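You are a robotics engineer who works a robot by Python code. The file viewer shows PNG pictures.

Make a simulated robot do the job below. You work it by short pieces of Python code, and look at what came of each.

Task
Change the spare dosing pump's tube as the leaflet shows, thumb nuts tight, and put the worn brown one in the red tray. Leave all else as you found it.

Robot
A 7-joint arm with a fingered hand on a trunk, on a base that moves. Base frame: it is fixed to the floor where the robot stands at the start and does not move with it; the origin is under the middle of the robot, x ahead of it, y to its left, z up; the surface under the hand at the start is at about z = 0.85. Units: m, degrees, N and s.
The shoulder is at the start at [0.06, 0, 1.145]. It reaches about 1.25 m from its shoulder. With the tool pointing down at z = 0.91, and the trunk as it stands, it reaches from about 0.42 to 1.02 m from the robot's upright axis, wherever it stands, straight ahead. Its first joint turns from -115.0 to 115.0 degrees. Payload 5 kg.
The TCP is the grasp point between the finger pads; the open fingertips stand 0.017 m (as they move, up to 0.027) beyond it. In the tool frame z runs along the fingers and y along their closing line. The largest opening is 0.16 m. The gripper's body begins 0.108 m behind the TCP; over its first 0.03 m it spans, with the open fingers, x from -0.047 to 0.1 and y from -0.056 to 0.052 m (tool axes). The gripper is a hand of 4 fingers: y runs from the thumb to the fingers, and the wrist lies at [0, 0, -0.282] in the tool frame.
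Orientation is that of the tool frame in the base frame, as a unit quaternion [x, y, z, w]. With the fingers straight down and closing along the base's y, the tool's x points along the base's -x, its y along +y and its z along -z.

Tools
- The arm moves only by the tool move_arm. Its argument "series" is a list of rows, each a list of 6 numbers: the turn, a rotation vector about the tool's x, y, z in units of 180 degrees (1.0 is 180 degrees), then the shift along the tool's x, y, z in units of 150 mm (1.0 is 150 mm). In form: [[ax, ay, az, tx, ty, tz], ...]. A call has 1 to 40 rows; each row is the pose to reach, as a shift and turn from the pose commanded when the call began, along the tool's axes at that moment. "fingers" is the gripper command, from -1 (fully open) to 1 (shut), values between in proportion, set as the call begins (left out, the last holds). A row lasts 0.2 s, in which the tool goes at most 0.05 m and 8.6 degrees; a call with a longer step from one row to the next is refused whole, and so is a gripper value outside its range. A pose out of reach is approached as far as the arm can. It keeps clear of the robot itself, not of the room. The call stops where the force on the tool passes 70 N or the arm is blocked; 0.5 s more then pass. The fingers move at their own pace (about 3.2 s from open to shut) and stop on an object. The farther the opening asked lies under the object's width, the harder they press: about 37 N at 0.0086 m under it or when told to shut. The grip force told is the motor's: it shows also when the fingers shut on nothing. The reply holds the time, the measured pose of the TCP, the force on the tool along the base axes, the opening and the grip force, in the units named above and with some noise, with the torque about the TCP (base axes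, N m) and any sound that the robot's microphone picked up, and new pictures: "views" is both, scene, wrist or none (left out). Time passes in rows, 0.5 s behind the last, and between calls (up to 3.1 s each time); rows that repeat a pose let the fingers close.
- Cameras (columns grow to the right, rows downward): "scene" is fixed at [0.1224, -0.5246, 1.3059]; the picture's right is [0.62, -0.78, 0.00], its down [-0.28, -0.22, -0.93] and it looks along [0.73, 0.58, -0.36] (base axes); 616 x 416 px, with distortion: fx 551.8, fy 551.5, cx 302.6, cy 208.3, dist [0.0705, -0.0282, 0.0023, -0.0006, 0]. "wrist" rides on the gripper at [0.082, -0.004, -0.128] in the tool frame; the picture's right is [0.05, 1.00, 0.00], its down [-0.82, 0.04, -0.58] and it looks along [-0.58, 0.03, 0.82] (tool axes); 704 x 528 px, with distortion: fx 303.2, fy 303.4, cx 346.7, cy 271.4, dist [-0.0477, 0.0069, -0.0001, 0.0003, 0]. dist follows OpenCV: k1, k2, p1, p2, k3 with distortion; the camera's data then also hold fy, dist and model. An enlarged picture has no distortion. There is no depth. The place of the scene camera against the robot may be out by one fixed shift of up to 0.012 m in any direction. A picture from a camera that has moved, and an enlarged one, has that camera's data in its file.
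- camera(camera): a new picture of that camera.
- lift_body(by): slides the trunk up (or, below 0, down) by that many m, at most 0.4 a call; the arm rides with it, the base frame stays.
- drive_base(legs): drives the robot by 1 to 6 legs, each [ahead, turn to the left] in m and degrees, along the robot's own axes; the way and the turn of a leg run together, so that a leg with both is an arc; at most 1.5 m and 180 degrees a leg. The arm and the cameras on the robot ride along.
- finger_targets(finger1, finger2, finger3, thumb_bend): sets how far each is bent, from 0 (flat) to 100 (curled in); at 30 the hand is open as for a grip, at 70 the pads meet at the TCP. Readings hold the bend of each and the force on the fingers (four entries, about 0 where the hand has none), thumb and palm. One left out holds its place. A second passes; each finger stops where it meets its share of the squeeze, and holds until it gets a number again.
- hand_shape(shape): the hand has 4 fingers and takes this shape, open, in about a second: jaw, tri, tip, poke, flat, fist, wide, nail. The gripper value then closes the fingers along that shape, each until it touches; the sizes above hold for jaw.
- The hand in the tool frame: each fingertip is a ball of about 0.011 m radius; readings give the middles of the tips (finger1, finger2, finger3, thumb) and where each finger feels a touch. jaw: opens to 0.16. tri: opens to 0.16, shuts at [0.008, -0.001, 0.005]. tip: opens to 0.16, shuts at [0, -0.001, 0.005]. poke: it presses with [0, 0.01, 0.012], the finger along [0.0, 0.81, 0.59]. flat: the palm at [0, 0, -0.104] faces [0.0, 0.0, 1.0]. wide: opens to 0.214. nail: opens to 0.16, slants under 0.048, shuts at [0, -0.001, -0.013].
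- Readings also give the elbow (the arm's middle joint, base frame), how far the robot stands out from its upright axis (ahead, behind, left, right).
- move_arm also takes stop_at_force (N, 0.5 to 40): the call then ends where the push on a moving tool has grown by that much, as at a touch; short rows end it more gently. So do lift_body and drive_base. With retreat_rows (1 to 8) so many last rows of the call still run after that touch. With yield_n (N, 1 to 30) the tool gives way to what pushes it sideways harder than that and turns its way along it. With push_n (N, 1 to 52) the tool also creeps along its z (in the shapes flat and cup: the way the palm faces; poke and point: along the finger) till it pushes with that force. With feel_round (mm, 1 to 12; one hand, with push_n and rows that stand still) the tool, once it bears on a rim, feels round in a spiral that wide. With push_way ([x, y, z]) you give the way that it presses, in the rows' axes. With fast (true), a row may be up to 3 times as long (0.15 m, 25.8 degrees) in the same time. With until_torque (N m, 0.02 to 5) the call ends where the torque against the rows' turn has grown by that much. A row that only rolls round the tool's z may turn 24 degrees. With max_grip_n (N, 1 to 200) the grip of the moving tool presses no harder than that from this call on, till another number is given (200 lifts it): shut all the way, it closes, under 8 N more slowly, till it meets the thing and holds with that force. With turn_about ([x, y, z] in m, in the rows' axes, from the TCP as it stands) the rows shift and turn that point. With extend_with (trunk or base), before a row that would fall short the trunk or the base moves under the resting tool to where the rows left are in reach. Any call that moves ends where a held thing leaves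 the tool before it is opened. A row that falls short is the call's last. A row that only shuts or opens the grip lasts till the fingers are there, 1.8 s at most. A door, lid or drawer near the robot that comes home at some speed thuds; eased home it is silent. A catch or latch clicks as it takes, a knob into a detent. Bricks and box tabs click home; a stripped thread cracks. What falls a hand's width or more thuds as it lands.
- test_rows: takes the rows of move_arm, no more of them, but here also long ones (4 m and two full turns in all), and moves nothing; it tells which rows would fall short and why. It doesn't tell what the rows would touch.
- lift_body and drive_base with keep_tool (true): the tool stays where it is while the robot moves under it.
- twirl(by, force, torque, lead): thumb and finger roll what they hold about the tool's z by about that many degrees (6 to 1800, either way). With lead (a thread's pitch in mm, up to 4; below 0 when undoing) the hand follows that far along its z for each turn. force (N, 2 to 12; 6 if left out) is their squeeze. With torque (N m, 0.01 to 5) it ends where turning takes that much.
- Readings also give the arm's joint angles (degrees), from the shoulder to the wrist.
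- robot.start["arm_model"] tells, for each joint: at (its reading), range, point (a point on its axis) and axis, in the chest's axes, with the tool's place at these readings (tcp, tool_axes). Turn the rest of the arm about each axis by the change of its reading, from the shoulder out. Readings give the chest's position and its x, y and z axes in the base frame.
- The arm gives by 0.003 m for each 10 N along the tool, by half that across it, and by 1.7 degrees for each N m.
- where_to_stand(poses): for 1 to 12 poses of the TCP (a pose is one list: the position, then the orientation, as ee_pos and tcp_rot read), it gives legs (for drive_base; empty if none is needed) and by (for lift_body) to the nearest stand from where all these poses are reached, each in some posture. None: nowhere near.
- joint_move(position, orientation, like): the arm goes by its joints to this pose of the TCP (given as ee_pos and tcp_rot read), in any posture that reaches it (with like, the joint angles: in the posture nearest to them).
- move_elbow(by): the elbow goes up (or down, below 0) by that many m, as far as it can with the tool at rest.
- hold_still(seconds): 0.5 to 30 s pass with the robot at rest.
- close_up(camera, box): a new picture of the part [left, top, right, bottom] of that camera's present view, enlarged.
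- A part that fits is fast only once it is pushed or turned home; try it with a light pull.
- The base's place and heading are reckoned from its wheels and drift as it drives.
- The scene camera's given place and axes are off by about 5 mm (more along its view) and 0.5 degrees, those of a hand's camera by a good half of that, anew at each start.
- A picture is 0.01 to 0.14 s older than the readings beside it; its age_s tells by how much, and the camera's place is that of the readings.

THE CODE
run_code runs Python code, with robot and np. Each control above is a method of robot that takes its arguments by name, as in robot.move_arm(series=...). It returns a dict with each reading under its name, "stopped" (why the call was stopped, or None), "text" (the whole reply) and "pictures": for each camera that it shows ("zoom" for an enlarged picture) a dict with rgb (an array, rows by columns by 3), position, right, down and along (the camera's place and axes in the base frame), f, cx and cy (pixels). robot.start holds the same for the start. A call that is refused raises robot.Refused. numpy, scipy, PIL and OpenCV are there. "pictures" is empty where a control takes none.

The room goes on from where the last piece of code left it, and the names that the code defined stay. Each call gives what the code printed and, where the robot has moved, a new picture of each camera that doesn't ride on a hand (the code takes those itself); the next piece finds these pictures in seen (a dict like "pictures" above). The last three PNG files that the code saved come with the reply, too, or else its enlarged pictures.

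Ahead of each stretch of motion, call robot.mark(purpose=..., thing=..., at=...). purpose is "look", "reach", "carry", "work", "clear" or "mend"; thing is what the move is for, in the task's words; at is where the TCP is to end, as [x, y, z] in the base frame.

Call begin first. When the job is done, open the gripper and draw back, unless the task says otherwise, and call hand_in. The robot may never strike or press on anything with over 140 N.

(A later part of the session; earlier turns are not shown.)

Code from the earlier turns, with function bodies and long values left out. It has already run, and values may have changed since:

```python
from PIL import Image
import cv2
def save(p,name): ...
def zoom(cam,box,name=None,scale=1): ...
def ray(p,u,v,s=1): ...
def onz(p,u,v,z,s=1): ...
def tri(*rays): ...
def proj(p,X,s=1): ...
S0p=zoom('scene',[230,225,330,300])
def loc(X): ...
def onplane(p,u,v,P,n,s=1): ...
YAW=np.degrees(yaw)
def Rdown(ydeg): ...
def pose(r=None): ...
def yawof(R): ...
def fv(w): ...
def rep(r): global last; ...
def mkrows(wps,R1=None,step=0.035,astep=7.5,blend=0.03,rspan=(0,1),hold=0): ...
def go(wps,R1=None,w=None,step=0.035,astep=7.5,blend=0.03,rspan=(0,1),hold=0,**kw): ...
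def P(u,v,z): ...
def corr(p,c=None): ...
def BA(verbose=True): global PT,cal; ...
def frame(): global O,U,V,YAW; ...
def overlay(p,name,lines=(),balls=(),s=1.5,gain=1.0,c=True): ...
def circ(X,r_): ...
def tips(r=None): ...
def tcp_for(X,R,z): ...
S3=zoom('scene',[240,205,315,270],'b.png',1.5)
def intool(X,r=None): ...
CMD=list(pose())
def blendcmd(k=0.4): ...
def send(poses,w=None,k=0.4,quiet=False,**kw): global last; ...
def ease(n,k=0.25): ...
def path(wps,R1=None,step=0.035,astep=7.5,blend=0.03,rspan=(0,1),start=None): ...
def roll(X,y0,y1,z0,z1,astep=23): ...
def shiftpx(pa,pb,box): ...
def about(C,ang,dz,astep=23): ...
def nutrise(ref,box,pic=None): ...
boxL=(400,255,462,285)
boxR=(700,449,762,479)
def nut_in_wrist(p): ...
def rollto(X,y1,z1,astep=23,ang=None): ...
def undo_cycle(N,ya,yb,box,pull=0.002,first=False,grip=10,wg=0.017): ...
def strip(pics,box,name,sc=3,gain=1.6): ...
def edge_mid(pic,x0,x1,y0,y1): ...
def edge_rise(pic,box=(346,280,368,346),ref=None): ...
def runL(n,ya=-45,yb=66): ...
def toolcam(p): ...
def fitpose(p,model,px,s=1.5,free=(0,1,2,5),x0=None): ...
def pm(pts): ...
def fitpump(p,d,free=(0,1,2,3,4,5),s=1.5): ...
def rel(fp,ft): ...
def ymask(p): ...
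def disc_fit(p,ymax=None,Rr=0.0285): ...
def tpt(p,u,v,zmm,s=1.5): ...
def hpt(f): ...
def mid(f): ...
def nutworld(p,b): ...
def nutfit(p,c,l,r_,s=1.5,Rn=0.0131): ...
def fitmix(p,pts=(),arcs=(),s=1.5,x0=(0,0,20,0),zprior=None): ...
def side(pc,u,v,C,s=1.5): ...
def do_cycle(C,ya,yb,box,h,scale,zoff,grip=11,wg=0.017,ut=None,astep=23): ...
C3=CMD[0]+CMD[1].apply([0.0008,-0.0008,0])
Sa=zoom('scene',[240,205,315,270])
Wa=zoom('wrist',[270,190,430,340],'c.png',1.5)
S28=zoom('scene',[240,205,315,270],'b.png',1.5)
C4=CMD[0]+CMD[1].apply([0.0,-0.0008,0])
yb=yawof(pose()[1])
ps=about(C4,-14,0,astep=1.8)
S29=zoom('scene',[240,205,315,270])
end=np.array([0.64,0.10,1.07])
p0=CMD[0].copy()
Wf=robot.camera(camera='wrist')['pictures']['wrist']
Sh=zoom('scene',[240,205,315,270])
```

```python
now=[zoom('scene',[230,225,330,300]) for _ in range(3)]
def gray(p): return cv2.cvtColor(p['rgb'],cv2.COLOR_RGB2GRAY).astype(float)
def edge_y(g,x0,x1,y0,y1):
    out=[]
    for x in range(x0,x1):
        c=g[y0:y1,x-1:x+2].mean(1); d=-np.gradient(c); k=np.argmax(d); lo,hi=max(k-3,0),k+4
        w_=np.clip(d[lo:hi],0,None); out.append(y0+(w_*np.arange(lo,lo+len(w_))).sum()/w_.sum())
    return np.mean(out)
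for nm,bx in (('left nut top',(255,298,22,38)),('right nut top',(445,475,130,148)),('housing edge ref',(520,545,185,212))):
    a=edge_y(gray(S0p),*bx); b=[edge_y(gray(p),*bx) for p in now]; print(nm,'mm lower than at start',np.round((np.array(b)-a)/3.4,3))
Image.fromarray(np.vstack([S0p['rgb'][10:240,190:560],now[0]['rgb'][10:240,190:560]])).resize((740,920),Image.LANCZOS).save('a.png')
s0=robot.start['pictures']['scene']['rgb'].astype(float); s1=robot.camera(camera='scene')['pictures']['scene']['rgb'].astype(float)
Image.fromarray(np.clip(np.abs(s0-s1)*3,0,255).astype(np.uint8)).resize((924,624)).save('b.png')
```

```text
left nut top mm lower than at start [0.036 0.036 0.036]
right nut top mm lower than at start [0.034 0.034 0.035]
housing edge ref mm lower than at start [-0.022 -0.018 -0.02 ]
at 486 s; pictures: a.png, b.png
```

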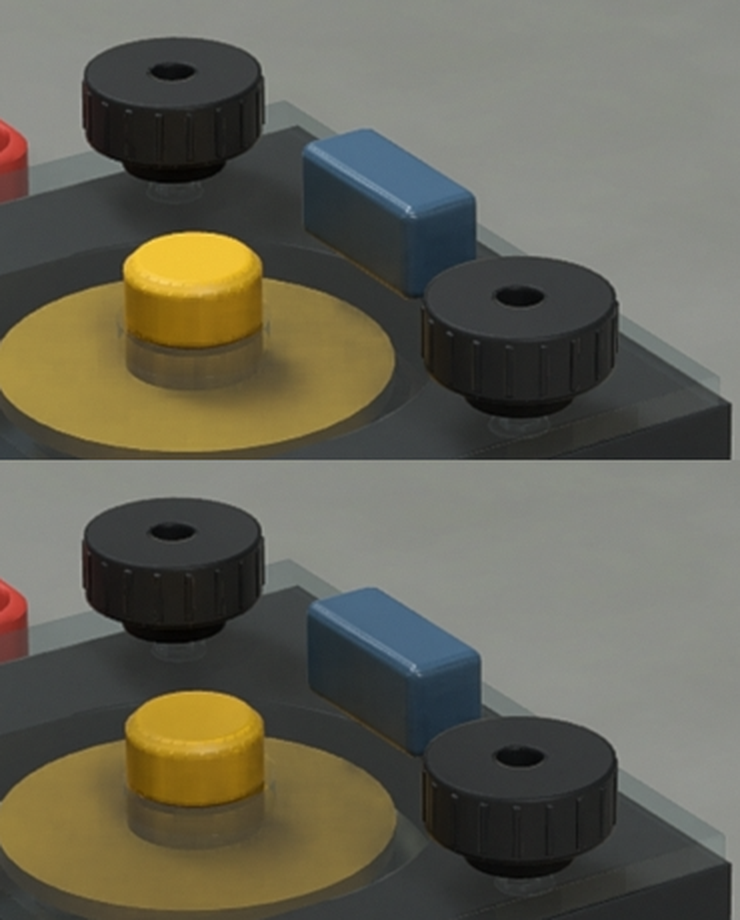

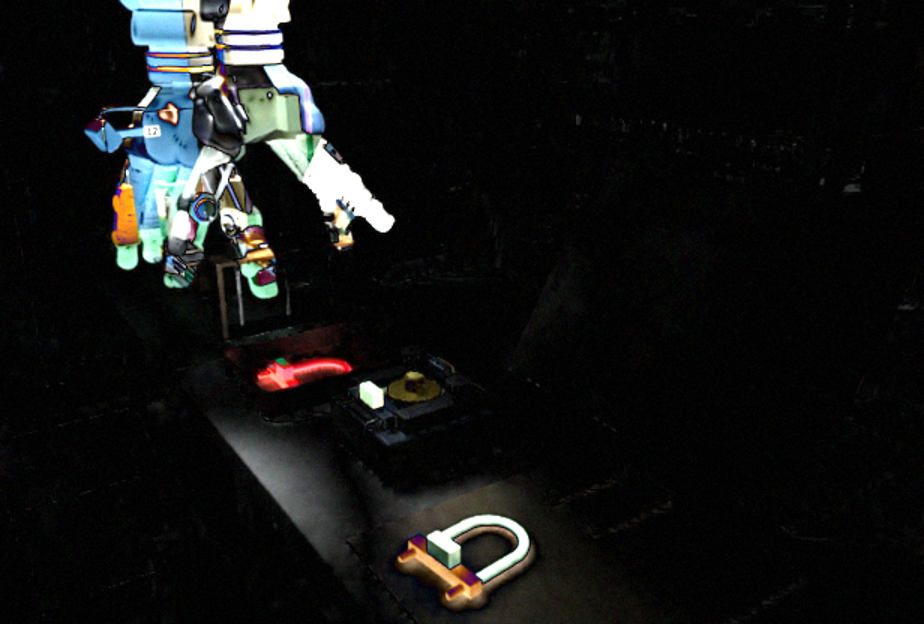

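Request:
hand_in()

```text
Handed in.
```

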